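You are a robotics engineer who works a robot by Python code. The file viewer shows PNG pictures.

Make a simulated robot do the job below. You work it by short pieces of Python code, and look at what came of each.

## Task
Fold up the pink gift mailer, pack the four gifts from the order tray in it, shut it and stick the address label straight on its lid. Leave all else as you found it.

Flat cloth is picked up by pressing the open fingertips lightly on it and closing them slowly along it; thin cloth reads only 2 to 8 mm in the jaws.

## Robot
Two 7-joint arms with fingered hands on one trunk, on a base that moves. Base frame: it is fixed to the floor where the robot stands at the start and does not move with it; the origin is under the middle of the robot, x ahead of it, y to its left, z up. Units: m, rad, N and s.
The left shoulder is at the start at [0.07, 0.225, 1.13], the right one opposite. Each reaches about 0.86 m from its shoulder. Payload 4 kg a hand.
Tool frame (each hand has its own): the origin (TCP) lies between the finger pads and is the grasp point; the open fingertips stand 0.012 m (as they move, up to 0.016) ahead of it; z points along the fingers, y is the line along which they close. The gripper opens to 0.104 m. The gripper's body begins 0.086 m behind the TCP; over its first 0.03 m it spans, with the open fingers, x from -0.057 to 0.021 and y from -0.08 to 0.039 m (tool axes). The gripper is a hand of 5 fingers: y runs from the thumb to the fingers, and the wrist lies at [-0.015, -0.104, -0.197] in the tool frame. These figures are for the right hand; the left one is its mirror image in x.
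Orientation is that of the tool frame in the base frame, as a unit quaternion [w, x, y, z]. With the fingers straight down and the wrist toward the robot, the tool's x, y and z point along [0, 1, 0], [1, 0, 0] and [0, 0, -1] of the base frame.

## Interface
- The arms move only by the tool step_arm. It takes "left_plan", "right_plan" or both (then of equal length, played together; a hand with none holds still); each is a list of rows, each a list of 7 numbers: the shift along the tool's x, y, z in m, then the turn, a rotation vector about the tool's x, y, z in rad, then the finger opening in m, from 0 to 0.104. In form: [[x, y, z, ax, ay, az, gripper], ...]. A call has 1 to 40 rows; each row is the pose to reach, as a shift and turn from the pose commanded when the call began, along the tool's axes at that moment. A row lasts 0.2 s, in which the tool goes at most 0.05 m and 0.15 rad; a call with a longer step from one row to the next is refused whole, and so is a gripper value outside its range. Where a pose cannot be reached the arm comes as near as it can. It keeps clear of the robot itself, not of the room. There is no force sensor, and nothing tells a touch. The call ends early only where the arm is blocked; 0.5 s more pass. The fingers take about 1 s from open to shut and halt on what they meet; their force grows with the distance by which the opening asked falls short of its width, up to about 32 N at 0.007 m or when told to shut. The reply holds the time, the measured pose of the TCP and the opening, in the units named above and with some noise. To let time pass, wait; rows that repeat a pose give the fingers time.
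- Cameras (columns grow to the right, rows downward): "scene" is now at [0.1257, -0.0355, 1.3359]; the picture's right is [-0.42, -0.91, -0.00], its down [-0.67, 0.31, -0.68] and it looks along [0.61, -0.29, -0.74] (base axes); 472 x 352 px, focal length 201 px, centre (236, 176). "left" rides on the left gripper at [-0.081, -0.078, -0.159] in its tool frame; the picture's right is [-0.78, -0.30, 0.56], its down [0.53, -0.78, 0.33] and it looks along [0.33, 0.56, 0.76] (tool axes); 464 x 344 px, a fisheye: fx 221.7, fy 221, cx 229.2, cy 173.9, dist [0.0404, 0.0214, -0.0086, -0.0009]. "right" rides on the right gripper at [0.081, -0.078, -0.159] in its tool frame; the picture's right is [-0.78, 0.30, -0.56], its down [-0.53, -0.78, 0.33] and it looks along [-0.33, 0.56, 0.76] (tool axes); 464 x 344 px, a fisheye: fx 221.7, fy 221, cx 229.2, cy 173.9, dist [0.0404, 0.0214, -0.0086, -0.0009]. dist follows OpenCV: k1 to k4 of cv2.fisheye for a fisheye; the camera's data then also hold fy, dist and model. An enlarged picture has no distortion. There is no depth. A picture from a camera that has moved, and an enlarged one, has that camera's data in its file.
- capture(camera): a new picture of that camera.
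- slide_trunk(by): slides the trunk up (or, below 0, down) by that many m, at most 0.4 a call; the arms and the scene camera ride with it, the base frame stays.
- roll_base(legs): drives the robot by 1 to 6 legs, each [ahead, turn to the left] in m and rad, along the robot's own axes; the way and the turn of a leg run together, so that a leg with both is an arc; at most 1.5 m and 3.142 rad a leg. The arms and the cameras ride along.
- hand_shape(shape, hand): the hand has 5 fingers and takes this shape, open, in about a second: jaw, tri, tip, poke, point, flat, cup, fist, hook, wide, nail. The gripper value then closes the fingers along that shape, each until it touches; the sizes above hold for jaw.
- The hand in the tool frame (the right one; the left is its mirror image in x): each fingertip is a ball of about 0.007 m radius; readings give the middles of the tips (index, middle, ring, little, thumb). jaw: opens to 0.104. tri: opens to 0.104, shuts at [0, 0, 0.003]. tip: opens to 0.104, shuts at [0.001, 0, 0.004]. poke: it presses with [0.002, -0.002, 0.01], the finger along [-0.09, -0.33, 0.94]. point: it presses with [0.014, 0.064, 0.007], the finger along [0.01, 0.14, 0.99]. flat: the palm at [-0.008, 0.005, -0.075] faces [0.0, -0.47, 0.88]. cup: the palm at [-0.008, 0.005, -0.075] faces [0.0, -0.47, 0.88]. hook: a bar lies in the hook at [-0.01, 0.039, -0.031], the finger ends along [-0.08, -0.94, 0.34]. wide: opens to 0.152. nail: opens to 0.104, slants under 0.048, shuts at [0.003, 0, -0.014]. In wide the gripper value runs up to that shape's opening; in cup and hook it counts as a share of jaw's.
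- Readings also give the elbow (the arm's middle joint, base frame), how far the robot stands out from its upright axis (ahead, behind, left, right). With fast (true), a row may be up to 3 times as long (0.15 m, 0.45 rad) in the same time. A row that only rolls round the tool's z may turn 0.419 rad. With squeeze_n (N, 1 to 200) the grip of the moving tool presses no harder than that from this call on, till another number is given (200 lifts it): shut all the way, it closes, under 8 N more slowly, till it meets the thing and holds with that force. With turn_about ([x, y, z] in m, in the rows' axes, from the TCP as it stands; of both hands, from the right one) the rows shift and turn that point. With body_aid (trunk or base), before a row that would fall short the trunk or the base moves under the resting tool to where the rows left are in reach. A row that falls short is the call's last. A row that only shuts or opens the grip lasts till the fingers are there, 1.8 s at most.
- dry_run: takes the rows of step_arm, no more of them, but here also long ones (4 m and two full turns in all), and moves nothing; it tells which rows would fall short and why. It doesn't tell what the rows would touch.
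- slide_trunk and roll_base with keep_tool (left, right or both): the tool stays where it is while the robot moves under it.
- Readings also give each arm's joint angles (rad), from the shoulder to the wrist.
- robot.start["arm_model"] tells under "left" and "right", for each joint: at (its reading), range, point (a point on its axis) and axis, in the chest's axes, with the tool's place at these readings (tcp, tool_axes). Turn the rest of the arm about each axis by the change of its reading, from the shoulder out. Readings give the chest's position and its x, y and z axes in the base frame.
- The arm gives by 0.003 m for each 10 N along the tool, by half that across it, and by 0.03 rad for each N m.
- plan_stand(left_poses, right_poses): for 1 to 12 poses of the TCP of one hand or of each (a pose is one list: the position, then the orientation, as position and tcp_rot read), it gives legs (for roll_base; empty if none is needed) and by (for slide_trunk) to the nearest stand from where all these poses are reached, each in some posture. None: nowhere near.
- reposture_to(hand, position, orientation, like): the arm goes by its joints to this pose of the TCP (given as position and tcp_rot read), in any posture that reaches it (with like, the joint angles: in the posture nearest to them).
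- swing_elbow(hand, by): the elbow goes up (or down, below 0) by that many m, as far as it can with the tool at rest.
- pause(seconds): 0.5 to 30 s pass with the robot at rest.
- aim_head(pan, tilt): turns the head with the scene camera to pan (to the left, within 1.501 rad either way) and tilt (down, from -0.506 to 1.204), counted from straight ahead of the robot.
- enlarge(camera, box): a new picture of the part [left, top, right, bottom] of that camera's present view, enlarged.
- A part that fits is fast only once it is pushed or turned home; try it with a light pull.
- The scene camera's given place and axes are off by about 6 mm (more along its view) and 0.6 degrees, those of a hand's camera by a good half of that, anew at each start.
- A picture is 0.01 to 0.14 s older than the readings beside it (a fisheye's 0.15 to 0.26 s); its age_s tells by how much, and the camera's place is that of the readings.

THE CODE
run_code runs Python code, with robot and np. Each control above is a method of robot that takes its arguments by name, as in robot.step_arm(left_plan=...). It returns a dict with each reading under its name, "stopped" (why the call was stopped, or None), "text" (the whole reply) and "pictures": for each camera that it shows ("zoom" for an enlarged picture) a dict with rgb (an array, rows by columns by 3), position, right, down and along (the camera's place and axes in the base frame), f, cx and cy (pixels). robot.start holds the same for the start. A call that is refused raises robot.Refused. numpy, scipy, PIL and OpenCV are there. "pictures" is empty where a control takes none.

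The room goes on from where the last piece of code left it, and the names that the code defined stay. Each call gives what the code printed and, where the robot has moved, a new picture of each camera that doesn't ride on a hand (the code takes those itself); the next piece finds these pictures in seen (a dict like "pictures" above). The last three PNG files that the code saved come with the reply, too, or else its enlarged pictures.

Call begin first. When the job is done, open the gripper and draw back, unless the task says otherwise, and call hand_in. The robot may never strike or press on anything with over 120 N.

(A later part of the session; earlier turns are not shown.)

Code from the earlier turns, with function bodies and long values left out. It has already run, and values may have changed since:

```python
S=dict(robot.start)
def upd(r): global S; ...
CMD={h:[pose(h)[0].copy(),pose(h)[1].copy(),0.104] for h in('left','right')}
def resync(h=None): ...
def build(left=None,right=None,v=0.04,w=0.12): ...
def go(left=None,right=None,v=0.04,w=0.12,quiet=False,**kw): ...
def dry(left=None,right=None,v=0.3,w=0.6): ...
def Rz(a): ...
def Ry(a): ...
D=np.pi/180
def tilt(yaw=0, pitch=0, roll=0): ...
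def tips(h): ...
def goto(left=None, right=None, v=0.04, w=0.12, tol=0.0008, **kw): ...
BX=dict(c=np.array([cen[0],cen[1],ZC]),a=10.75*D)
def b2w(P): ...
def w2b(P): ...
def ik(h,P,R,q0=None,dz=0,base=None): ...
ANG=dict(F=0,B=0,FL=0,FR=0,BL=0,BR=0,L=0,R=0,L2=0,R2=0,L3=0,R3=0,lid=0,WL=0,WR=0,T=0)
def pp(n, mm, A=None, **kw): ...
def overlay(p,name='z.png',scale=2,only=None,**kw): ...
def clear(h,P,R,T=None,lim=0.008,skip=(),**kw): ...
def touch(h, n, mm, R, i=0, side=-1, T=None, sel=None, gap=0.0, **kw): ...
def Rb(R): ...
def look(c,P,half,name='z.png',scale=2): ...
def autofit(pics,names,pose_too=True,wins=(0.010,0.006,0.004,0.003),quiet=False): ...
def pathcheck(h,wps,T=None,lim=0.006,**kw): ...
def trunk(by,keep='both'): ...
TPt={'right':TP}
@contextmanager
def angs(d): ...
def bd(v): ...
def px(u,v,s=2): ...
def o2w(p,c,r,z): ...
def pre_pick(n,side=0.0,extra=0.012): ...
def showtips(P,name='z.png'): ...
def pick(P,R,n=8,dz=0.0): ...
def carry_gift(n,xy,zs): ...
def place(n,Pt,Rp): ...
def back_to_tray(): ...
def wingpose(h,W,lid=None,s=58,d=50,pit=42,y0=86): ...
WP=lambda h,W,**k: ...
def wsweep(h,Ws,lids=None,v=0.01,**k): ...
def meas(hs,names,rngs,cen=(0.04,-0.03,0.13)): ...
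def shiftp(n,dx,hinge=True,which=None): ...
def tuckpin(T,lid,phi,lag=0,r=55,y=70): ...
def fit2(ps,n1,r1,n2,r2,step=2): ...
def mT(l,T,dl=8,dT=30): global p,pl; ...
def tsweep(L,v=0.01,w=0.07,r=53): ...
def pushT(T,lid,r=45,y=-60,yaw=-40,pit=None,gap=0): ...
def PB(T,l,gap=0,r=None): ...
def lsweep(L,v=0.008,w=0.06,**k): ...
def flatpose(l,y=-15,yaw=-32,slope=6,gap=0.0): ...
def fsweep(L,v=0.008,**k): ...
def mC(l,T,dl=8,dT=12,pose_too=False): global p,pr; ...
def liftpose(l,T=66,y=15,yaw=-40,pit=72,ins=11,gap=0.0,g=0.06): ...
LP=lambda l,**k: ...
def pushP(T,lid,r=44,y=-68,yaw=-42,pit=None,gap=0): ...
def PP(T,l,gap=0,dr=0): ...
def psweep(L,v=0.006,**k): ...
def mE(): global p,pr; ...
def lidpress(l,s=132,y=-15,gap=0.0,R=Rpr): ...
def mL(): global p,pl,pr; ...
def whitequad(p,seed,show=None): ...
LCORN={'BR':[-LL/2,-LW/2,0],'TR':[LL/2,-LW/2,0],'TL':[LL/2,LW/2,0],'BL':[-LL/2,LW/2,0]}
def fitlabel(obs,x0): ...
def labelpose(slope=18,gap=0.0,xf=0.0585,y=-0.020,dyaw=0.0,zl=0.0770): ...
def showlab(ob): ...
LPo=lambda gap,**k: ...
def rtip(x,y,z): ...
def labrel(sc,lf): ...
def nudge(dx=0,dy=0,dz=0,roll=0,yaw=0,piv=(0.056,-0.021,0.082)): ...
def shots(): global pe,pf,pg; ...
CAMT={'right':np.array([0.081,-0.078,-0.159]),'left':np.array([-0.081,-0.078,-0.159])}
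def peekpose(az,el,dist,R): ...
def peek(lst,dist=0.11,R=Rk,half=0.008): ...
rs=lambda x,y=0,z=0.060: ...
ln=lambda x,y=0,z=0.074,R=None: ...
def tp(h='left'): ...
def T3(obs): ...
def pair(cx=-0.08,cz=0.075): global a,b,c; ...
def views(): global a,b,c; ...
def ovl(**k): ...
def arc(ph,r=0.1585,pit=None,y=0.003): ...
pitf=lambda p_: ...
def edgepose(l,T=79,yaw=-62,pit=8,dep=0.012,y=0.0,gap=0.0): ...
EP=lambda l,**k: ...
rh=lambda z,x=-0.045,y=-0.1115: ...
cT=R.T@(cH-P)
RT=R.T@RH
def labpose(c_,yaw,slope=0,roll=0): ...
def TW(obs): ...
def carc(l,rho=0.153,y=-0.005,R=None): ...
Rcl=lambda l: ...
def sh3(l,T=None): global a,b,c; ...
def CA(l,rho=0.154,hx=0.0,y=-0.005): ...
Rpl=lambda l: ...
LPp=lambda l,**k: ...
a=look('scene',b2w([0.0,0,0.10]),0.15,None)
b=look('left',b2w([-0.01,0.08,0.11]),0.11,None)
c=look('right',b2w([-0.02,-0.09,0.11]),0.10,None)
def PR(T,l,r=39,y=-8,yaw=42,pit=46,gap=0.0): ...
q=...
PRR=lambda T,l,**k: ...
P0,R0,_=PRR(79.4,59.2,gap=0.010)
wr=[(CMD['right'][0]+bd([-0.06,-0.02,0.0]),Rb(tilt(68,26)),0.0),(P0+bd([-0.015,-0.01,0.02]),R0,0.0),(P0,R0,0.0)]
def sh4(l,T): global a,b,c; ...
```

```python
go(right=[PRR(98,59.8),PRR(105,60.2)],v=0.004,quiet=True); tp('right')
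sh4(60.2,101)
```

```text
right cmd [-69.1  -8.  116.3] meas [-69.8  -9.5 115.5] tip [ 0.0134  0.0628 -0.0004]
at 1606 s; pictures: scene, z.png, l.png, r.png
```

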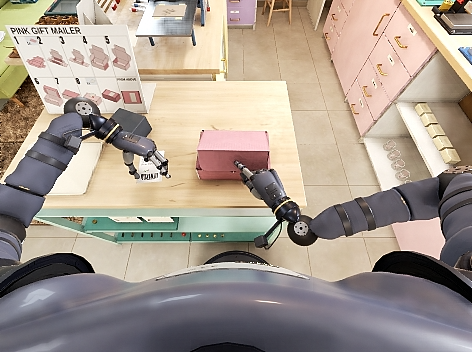

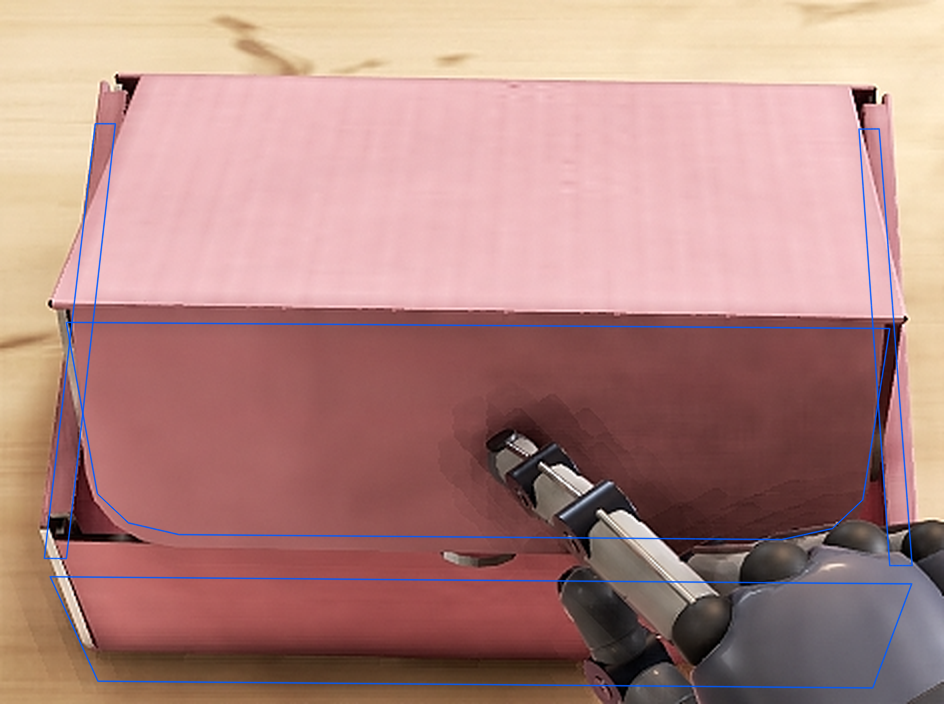

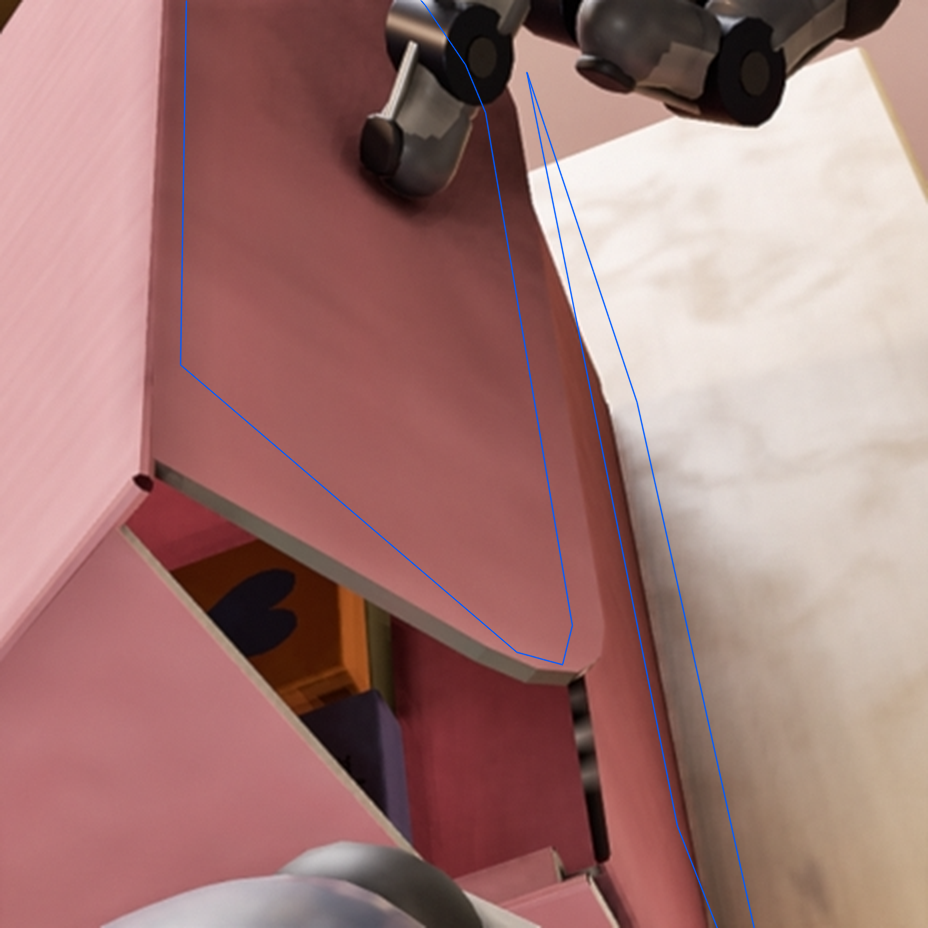

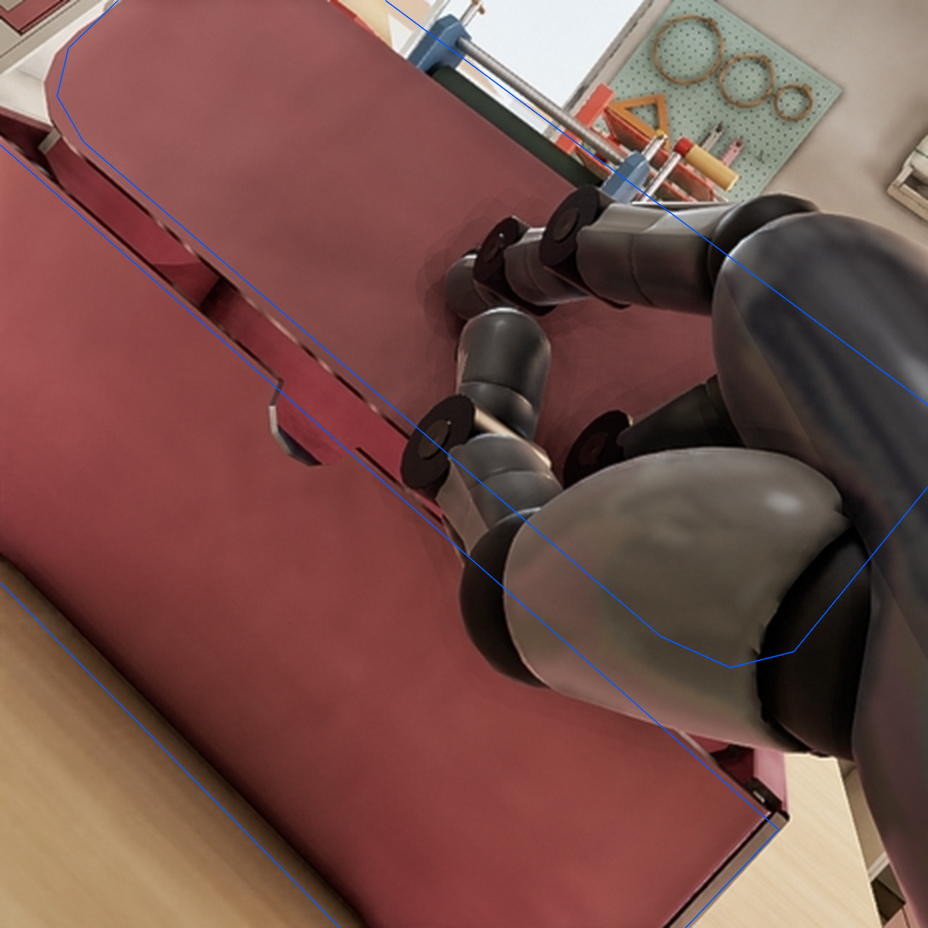

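```python
go(right=[PRR(95,59.8),PRR(85,59.2),PRR(79,59,gap=0.004)],v=0.008,quiet=True)
BX['c']=BX['c']+[0.010,0,0]
a=look('scene',b2w([0.0,0,0.10]),0.15,None); b=look('left',b2w([-0.01,0.08,0.11]),0.11,None); c=look('right',b2w([-0.07,-0.02,0.08]),0.11,None)
ANG.update(T=81,lid=60); autofit([a,b,c],['lid','T','B','F'],wins=(0.006,0.004,0.003))
overlay(a,'z.png',only=['F','T','L2','R2','lid']); overlay(b,'l.png',only=['L2','T','WL','F','lid'])
TL=np.array(S['left_fingertips']); LC=np.array([cT+RT@np.array(v) for v in LCORN.values()])
for yaw,roll in [(-95,15),(-105,10),(-100,20),(-110,20)]:
    R=Rb(Rz((yaw+90)*D)@Ry(-roll*D)@tilt(-90,0)); P=b2w([0.088,0.02,0.058])-R@TL[0]
    r=ik('left',P,R); print(yaw,roll,r[0].round(2),round(r[1],4),round(r[2],3),clear('left',P,R,TL,0.015)); print('   label',(w2b(LC@R.T+P)*1000).round().tolist(),'cam',(w2b(P+R@CAMT['left'])*1000).round())
```

```text
{'lid': 58.8, 'T': 78.5, 'B': 89.9, 'F': 84.4} [ 0.6278 -0.0589] -2.35 n 268 med 0.68
-95 15 [ 0.8   0.32 -0.72  1.21  1.23 -1.26 -1.33] 0.0 0.0 [('B', 'index2', -3), ('lid', 'index2', -2), ('BL', 'thumb2', 12), ('L', 'thumb2', 9), ('L2', 'thumb2', 13), ('L3', 'thumb2', 13)]
   label [[93.0, 40.0, 41.0], [183.0, 35.0, 110.0], [187.0, 111.0, 111.0], [96.0, 115.0, 42.0]] cam [-12. 162. 197.]
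-105 10 [ 0.93  0.22 -0.75  0.92  1.34 -1.4  -1.56] 0.0 0.0 [('B', 'index2', -1), ('lid', 'index2', 0)]
   label [[95.0, 39.0, 41.0], [189.0, 17.0, 102.0], [205.0, 91.0, 103.0], [111.0, 113.0, 42.0]] cam [ 26. 174. 206.]
-100 20 [ 0.78  0.33 -0.71  1.22  1.26 -1.24 -1.47] 0.0 0.0 [('B', 'index2', -4), ('lid', 'index2', -3)]
   label [[96.0, 39.0, 41.0], [180.0, 28.0, 118.0], [189.0, 103.0, 118.0], [106.0, 114.0, 42.0]] cam [-11. 173. 187.]
-110 20 [ 0.86  0.27 -0.72  1.05  1.34 -1.33 -1.7 ] 0.0 0.0 [('B', 'index2', -3), ('lid', 'index2', -3)]
   label [[99.0, 37.0, 41.0], [180.0, 12.0, 118.0], [202.0, 84.0, 118.0], [122.0, 109.0, 42.0]] cam [ 17. 187. 187.]
at 1607 s; pictures: scene, z.png, l.png
```

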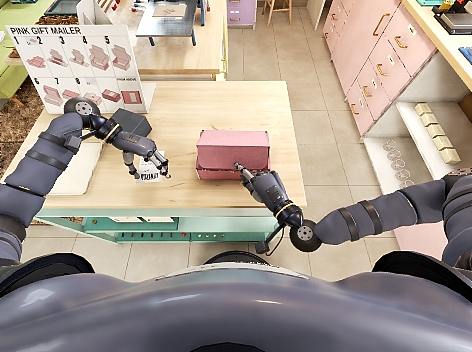

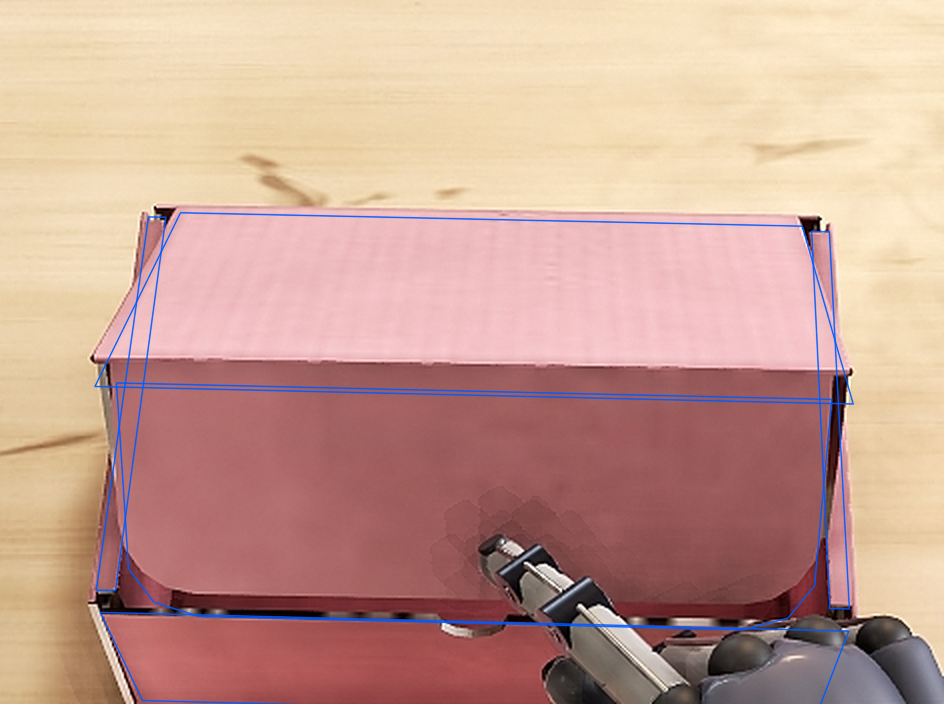

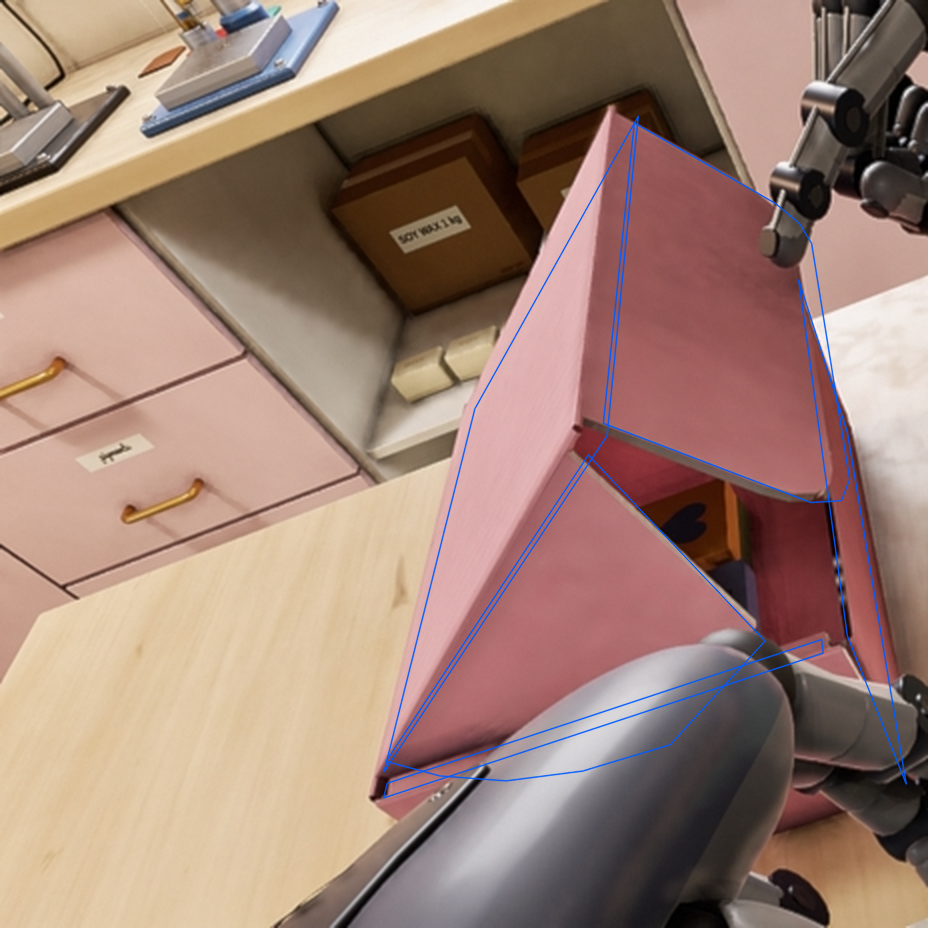

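```python
ANG.update(B=87,lid=58,T=80,F=85.5); BX['a']=-1.7*D
autofit([a,b,c],['lid','T'],wins=(0.005,0.004,0.003))
Rls=Rb(Rz(-14*D)@Ry(-8*D)@tilt(-90,0)); ls=lambda x,y=0.015,z=0.058: b2w([x,y,z])-Rls@TL[0]
wl=[(CMD['left'][0]+[0.02,0,0.04],),(ls(0.07,0.17,0.11),Rb(tilt(-95,0)),0.0),(ls(0.125,0.09,0.085),Rls,0.0),(ls(0.10),Rls,0.0)]
ok=pathcheck('left',wl,TL,0.008); dry(left=wl)
W=build(left=wl,v=0.03,w=0.1)['left']
print('label path',[(w2b(LC@R.T+P)*1000)[[0,1]].round().tolist() for P,R,g in W[::6]])
```

```text
{'lid': 59.9, 'T': 78.6} [ 0.6273 -0.0589] -2.29 n 302 med 0.7
path 29 rows; clear
every row is in reach
left fingertips at the last pose, as now bent (base frame): [[0.673, -0.283, 0.881], [0.701, -0.274, 0.883], [0.728, -0.247, 0.948], [0.738, -0.252, 0.956], [0.736, -0.209, 0.883]]
label path [[[-120.0, 215.0, 98.0], [-6.0, 229.0, 97.0]], [[24.0, 196.0, 101.0], [134.0, 195.0, 132.0]], [[131.0, 109.0, 68.0], [227.0, 89.0, 125.0]]]
at 1607 s; pictures: scene
```

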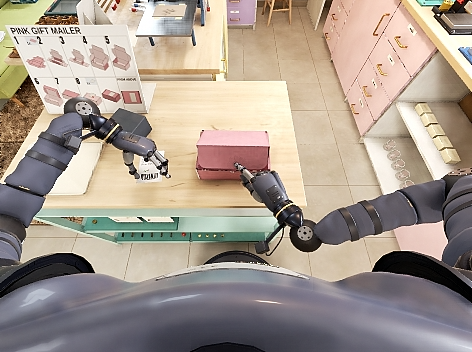

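```python
goto(left=wl,v=0.04,w=0.1); print(S['left_finger_gap'],(w2b(tips('left')[0])*1000).round(1))
a=look('scene',b2w([0.03,0,0.09]),0.16,None); b=look('left',b2w([0.06,0.05,0.08]),0.08,None); c=look('right',b2w([-0.07,-0.02,0.08]),0.11,None)
overlay(a,'z.png',only=['F','T','L2','R2','lid']); overlay(b,'l.png',only=['L2','B','lid']); overlay(c,'r.png',only=['F','T'])
```

```text
left pos [0.7517 0.0033 0.8862] err [0.0006 0.0005 0.0001] rot err 0.006 gap 0.0717 elbow [0.47 0.21 1.09] q [ 0.97  0.16 -0.7   0.8   1.28 -1.43 -1.58]
0.0717 [100.7  15.5  57.9]
at 1611 s; pictures: scene, z.png, l.png, r.png
```

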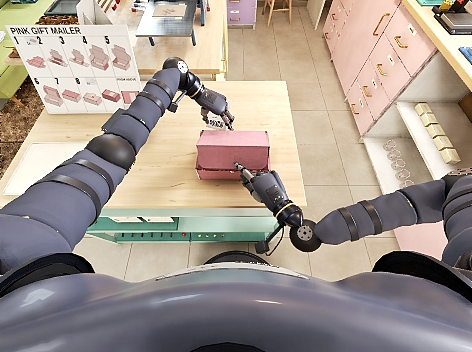

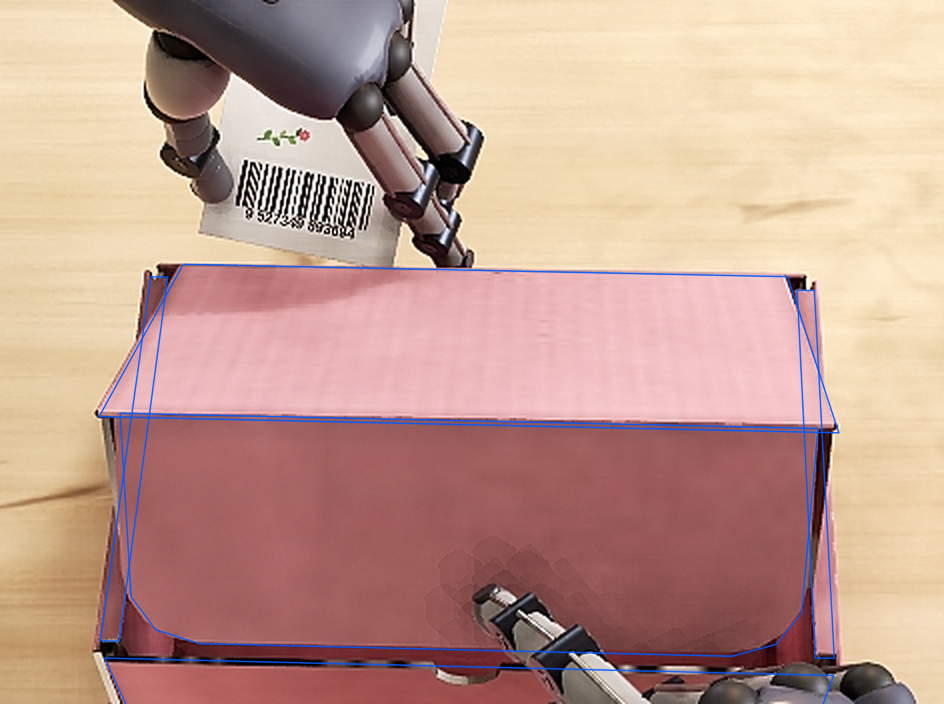

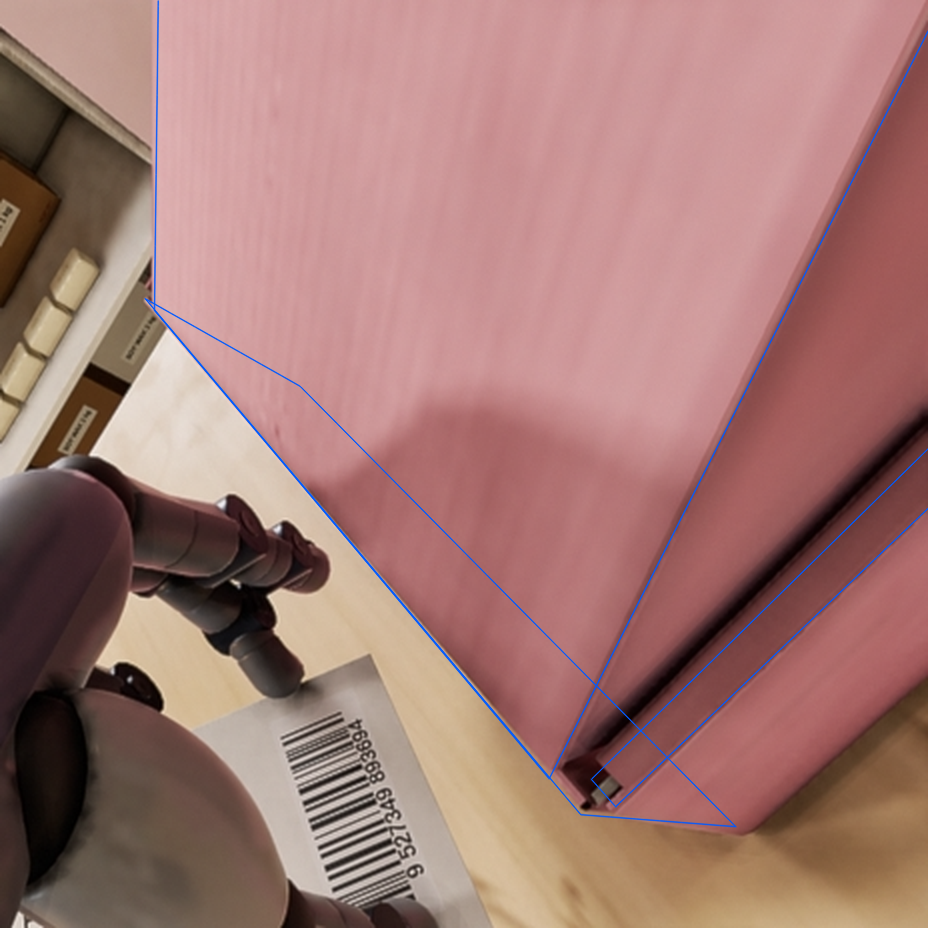

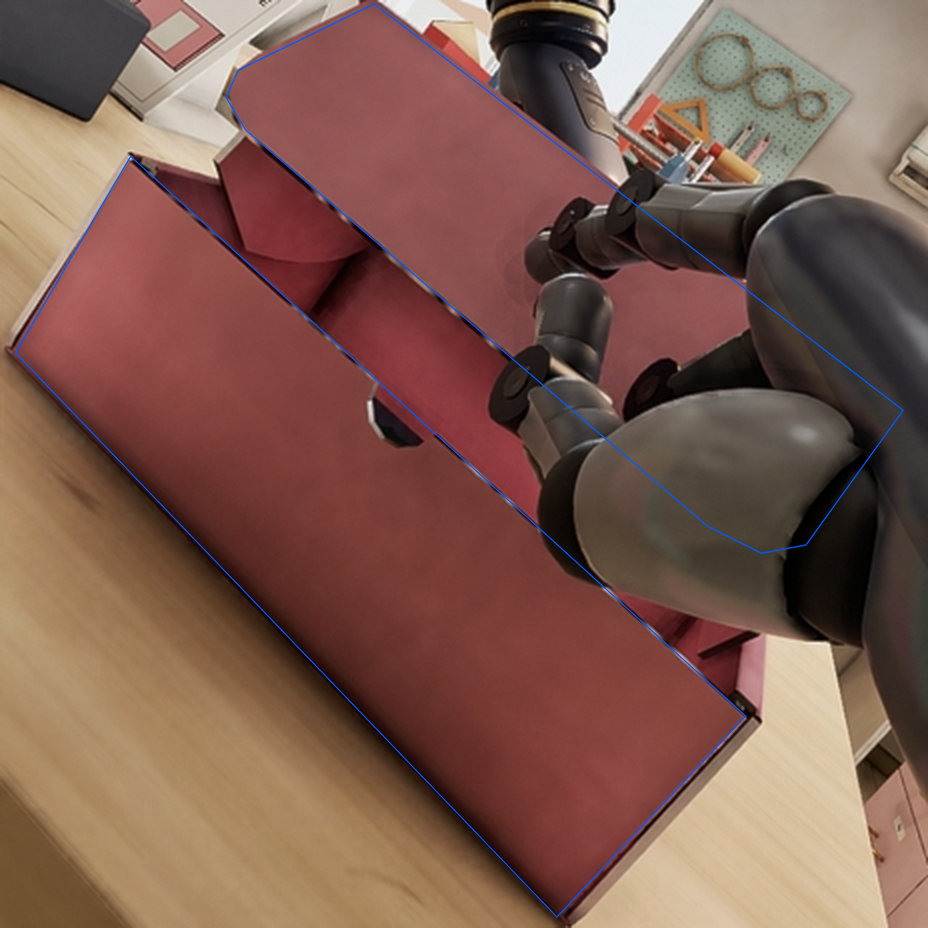

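```python
go(left=(ls(0.090,0.008),),v=0.006,quiet=True)
PRR=lambda T,l,**k: PR(T,l,**{'yaw':33,'pit':44,'y':3,'r':41,**k})
go(right=[PRR(78.6,59.9,gap=0.005),PRR(78.6,59.9),PRR(86,60),PRR(94,60.3)],v=0.005,quiet=True); tp('right')
def sh4(l,T):
    global a,b,c
    k={'lid':l,'T':T}
    a=look('scene',b2w([0.01,0,0.09]),0.14,None); b=look('left',b2w([-0.07,0.09,0.10]),0.05,None); c=look('right',b2w([-0.08,0.02,0.09]),0.08,None)
    overlay(a,'z.png',only=['F','T','L2','R2'],**k); overlay(b,'l.png',only=['F','T'],**k); overlay(c,'r.png',only=['F','T'],**k)
    print(S['left_finger_gap'],(w2b(tips('left')[0])*1000).round(1),S['left_fingertips'][0])
sh4(60.3,92)
```

```text
right cmd [-72.1   3.  123.8] meas [-71.2   1.5 123.7] tip [0.0137 0.0634 0.0002]
0.0717 [88.8  6.4 58.1] [-0.0079, 0.0556, 0.0044]
at 1615 s; pictures: scene, z.png, l.png, r.png
```

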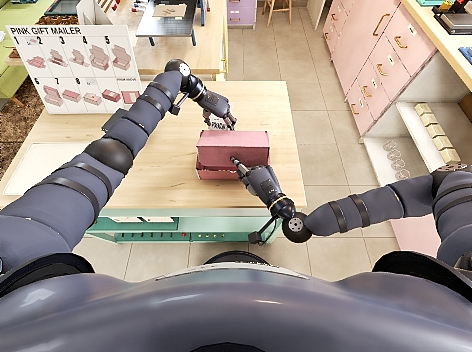

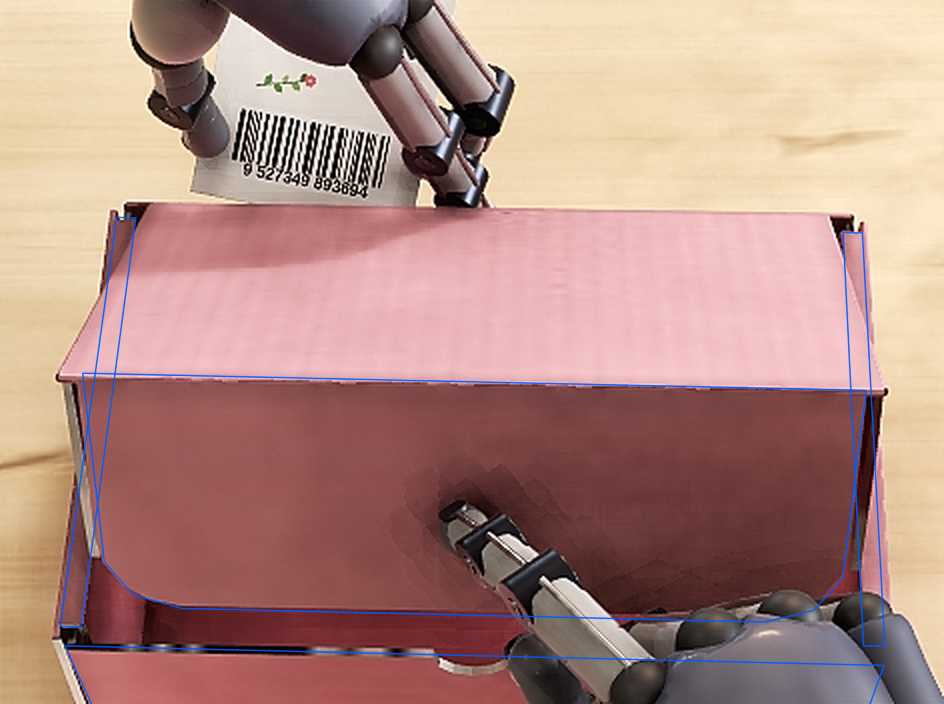

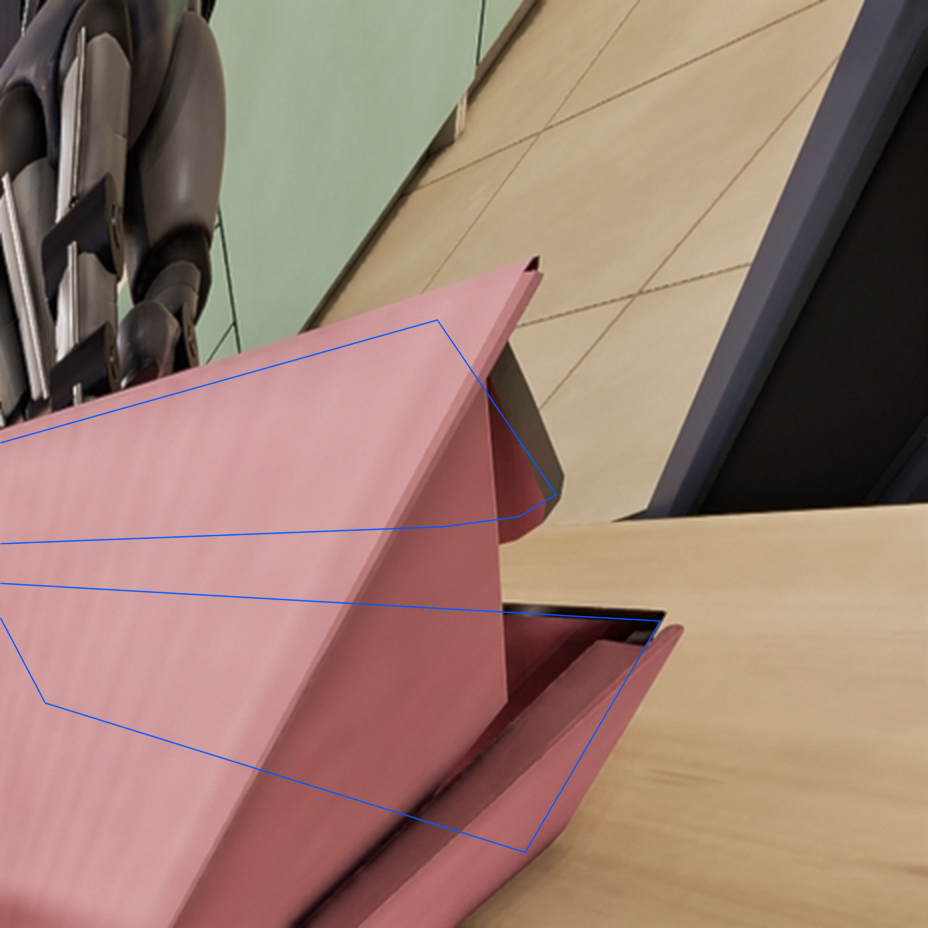

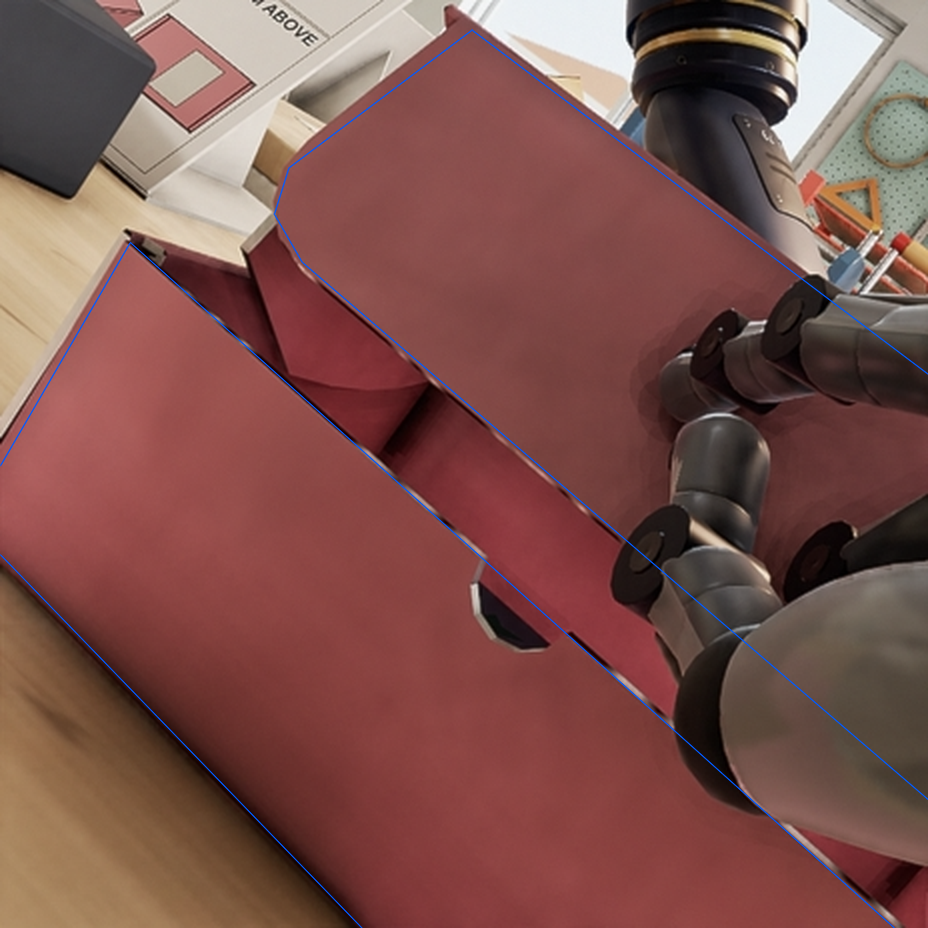

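```python
go(right=[PRR(99,60.6),PRR(103,61.5)],v=0.004,quiet=True); tp('right')
sh4(61.5,101)
for T,l in [(101,61.5),(100,65),(99,70)]:
    with angs({'lid':l,'T':T}): print((w2b(pp('T',[370.5,0,-2]))*1000).round(1),(w2b(pp('F',[-152.5,0,0]))*1000).round(1))
```

```text
right cmd [-67.6   3.  116.9] meas [-68.9   2.4 116.9] tip [ 0.0141  0.0621 -0.0004]
0.0717 [89.   6.3 58.2] [-0.0079, 0.0556, 0.0044]
[-72.1  -0.   89. ] [-81.    0.   75.3]
[-73.8  -0.   80. ] [-81.    0.   75.3]
[-74.8   0.   66.9] [-81.    0.   75.3]
at 1616 s; pictures: scene, z.png, l.png, r.png
```

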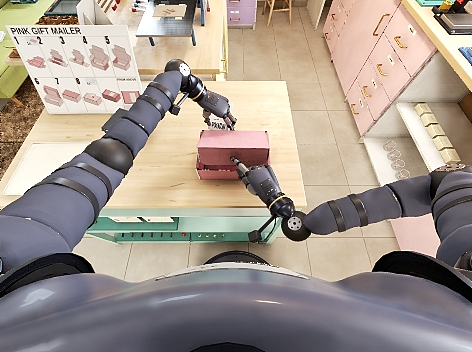

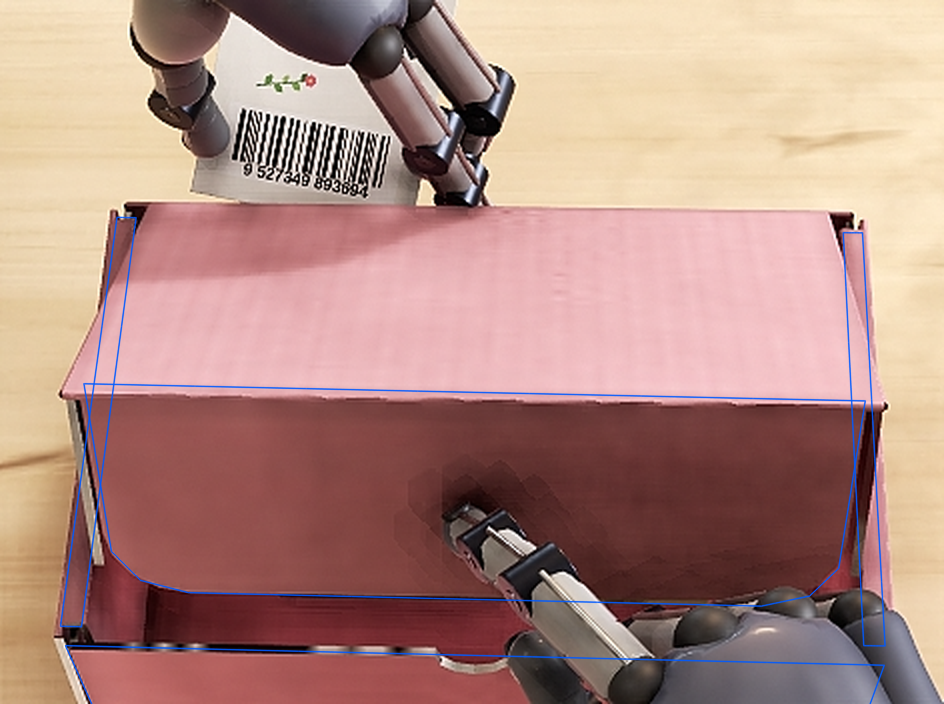

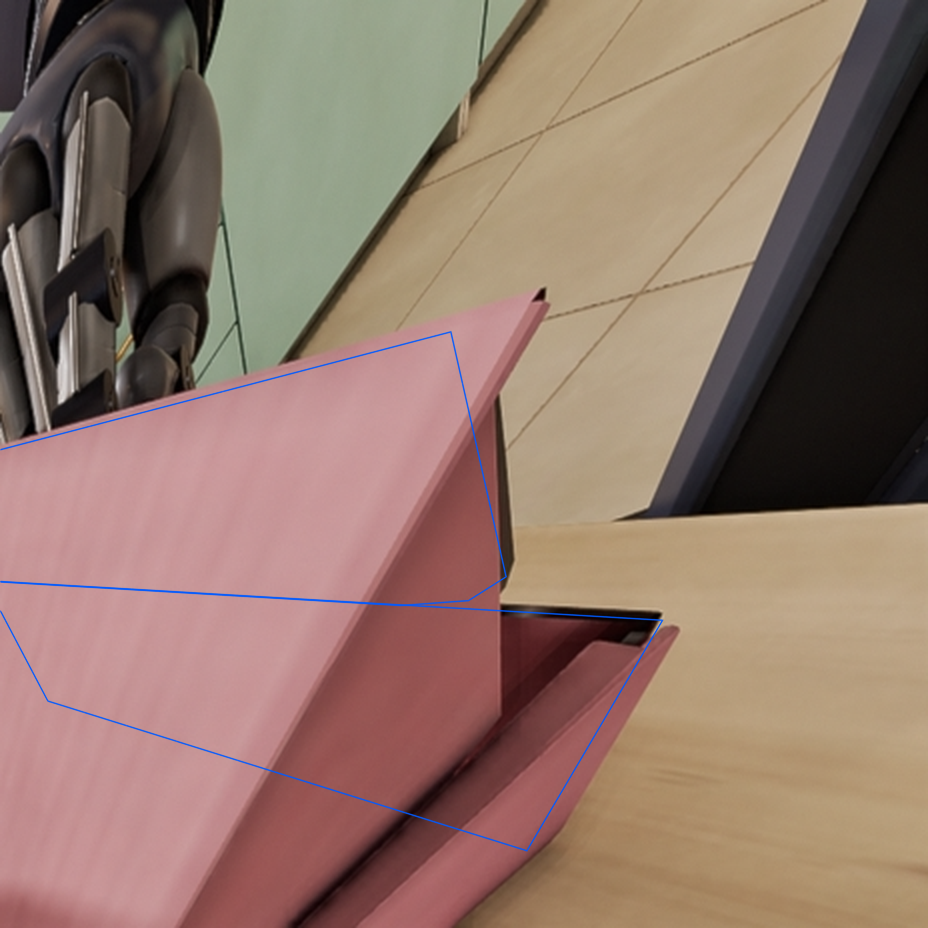

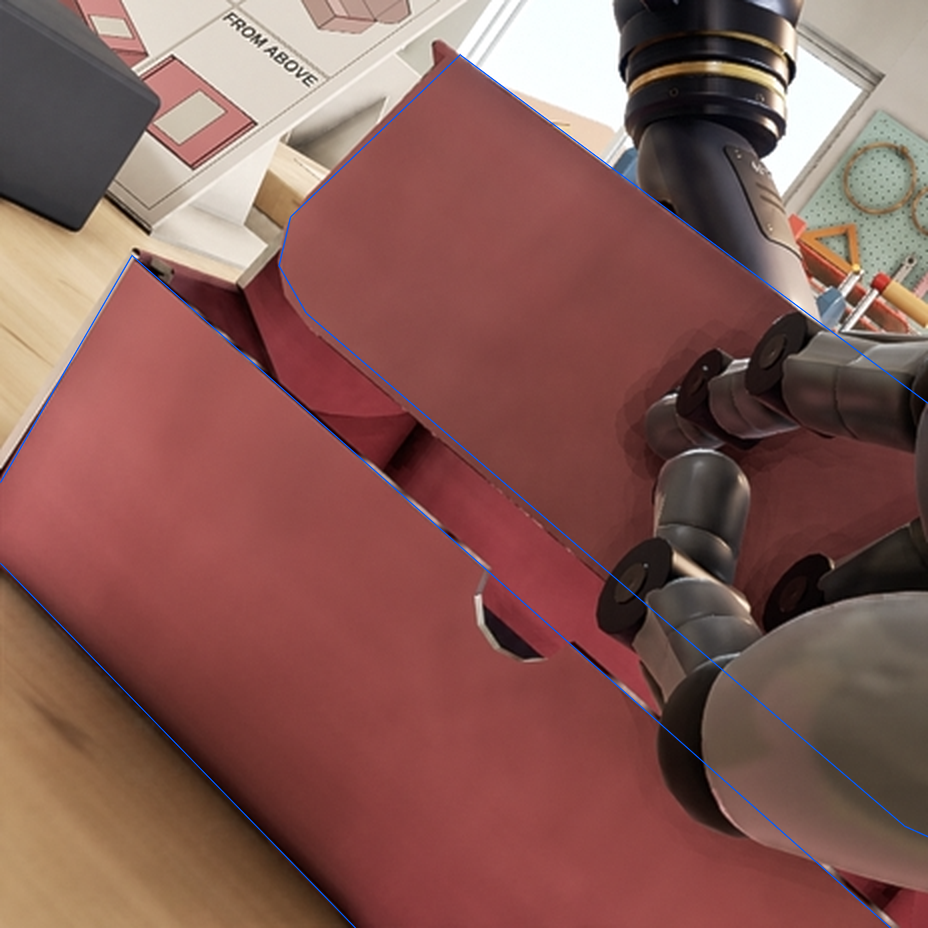

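```python
for T,l in [(100,68),(98,72),(96.5,75)]:
    P,R,_=PRR(T,l)
    with angs({'lid':l,'T':T}): print((w2b(pp('T',[370.5,0,-2]))*1000).round(1),(w2b(P+R@TPt['right'][0])*1000).round(),clear('right',P,R,TPt['right'],0.008))
go(right=[PRR(101.5,65),PRR(100,68),PRR(98,72),PRR(96.5,74.5)],v=0.007,quiet=True); tp('right')
sh4(74.5,95)
```

```text
[-73.9  -0.   72. ] [-73.   3. 101.] [('T', 'index_tip', 0)]
[-75.6   0.   61.8] [-76.   3.  91.] [('T', 'index_tip', 0)]
[-76.4   0.   54. ] [-78.   3.  83.] [('F', 'index_tip', 1), ('T', 'index_tip', 0)]
right cmd [-77.6   3.   84.2] meas [-76.4   2.   83.5] tip [0.0138 0.0639 0.0004]
0.0717 [89.1  6.3 58.1] [-0.0079, 0.0556, 0.0044]
at 1618 s; pictures: scene, z.png, l.png, r.png
```

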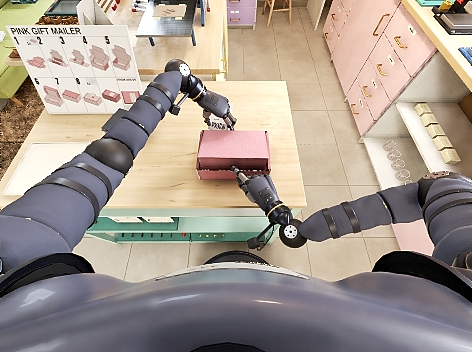

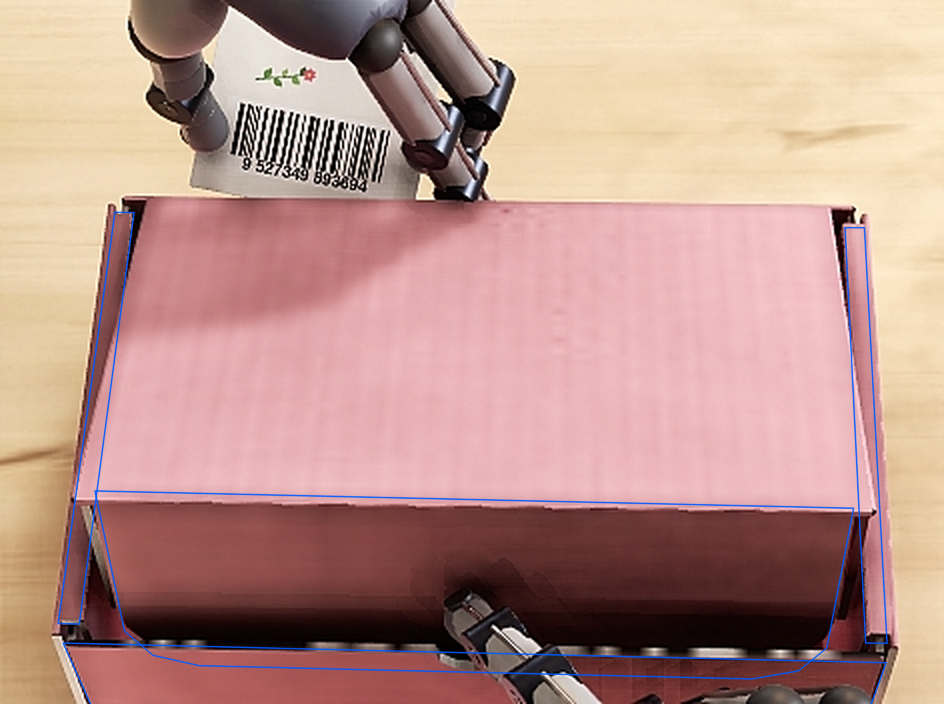

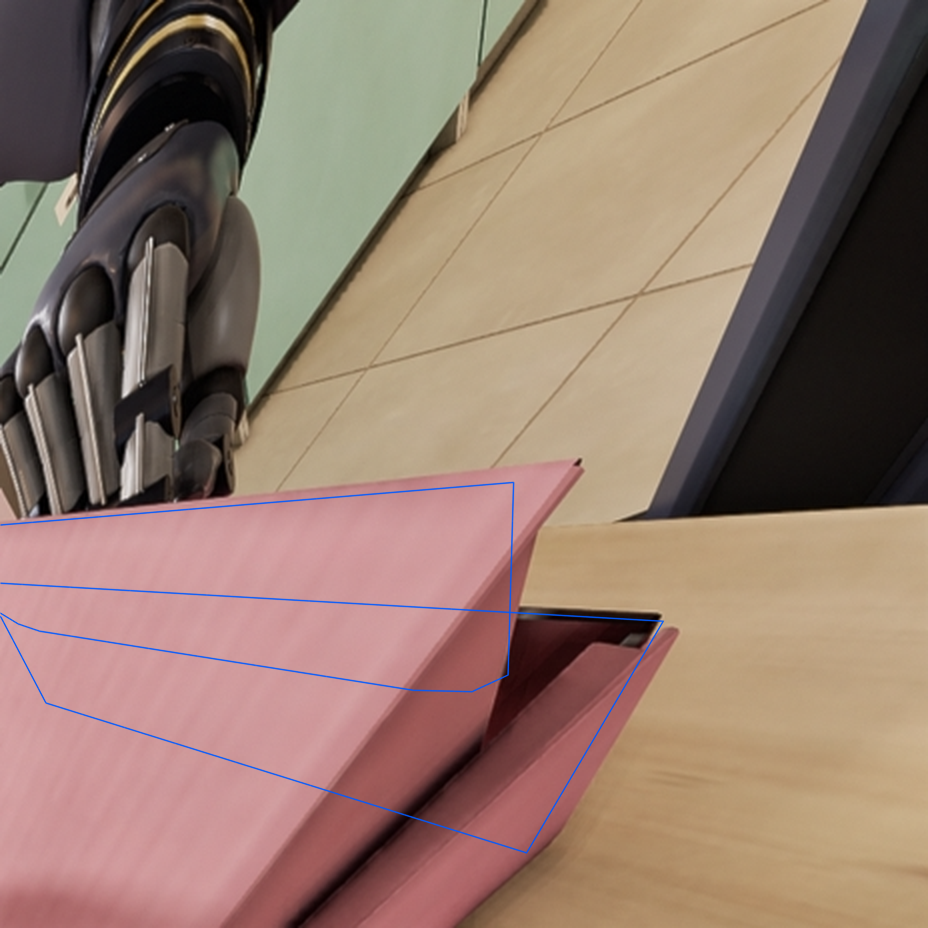

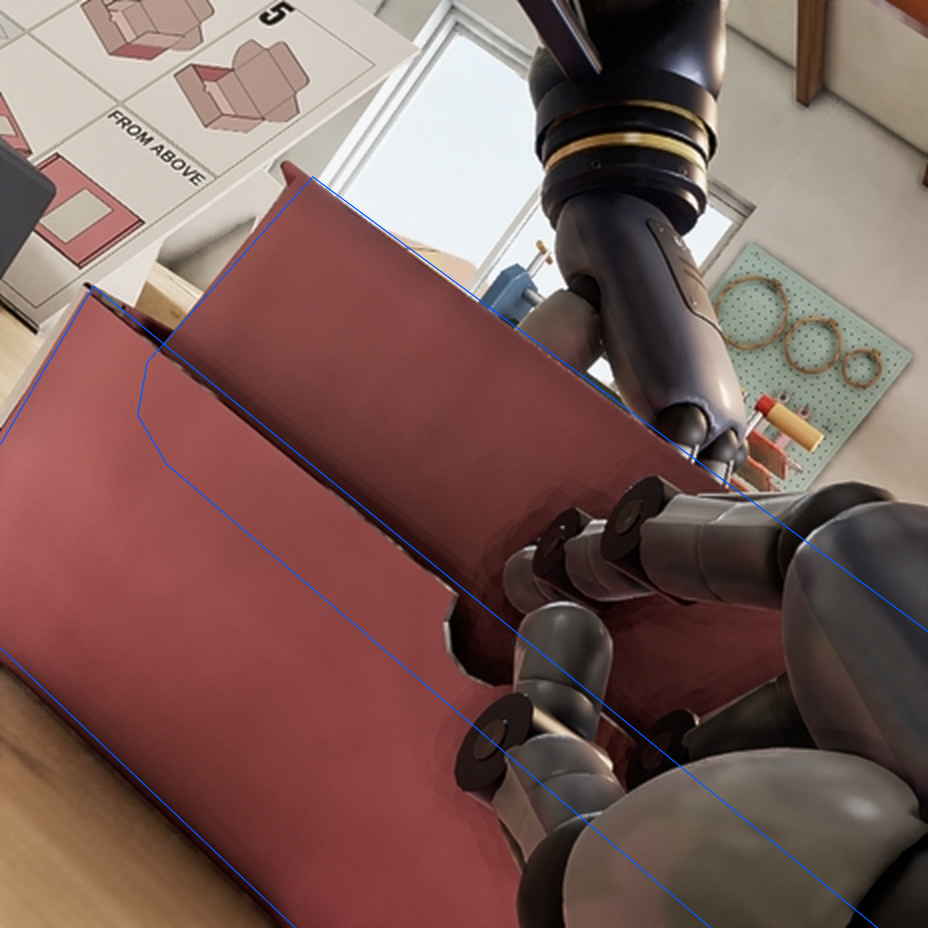

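```python
upd(robot.pause(seconds=6))
go(right=[(CMD['right'][0]+bd([-0.006,0,0.002]),),(CMD['right'][0]+bd([-0.025,0,0.008]),)],v=0.005,quiet=True)
upd(robot.pause(seconds=1))
a=look('scene',b2w([0.0,0,0.09]),0.14,None); b=look('left',b2w([-0.03,0.09,0.09]),0.08,None); c=look('right',b2w([-0.08,0.0,0.08]),0.11,None)
fit2([a,b,c],'lid',(62,78),'T',(88,100),step=2)
overlay(a,'z.png',only=['F','lid','L2','R2']); overlay(b,'l.png',only=['F','lid','L2']); overlay(c,'r.png',only=['F','lid'])
```

```text
[[78.9, 68.0, 92.0], [73.0, 68.0, 94.0], [69.8, 66.0, 90.0]]
at 1626 s; pictures: scene, z.png, l.png, r.png
```

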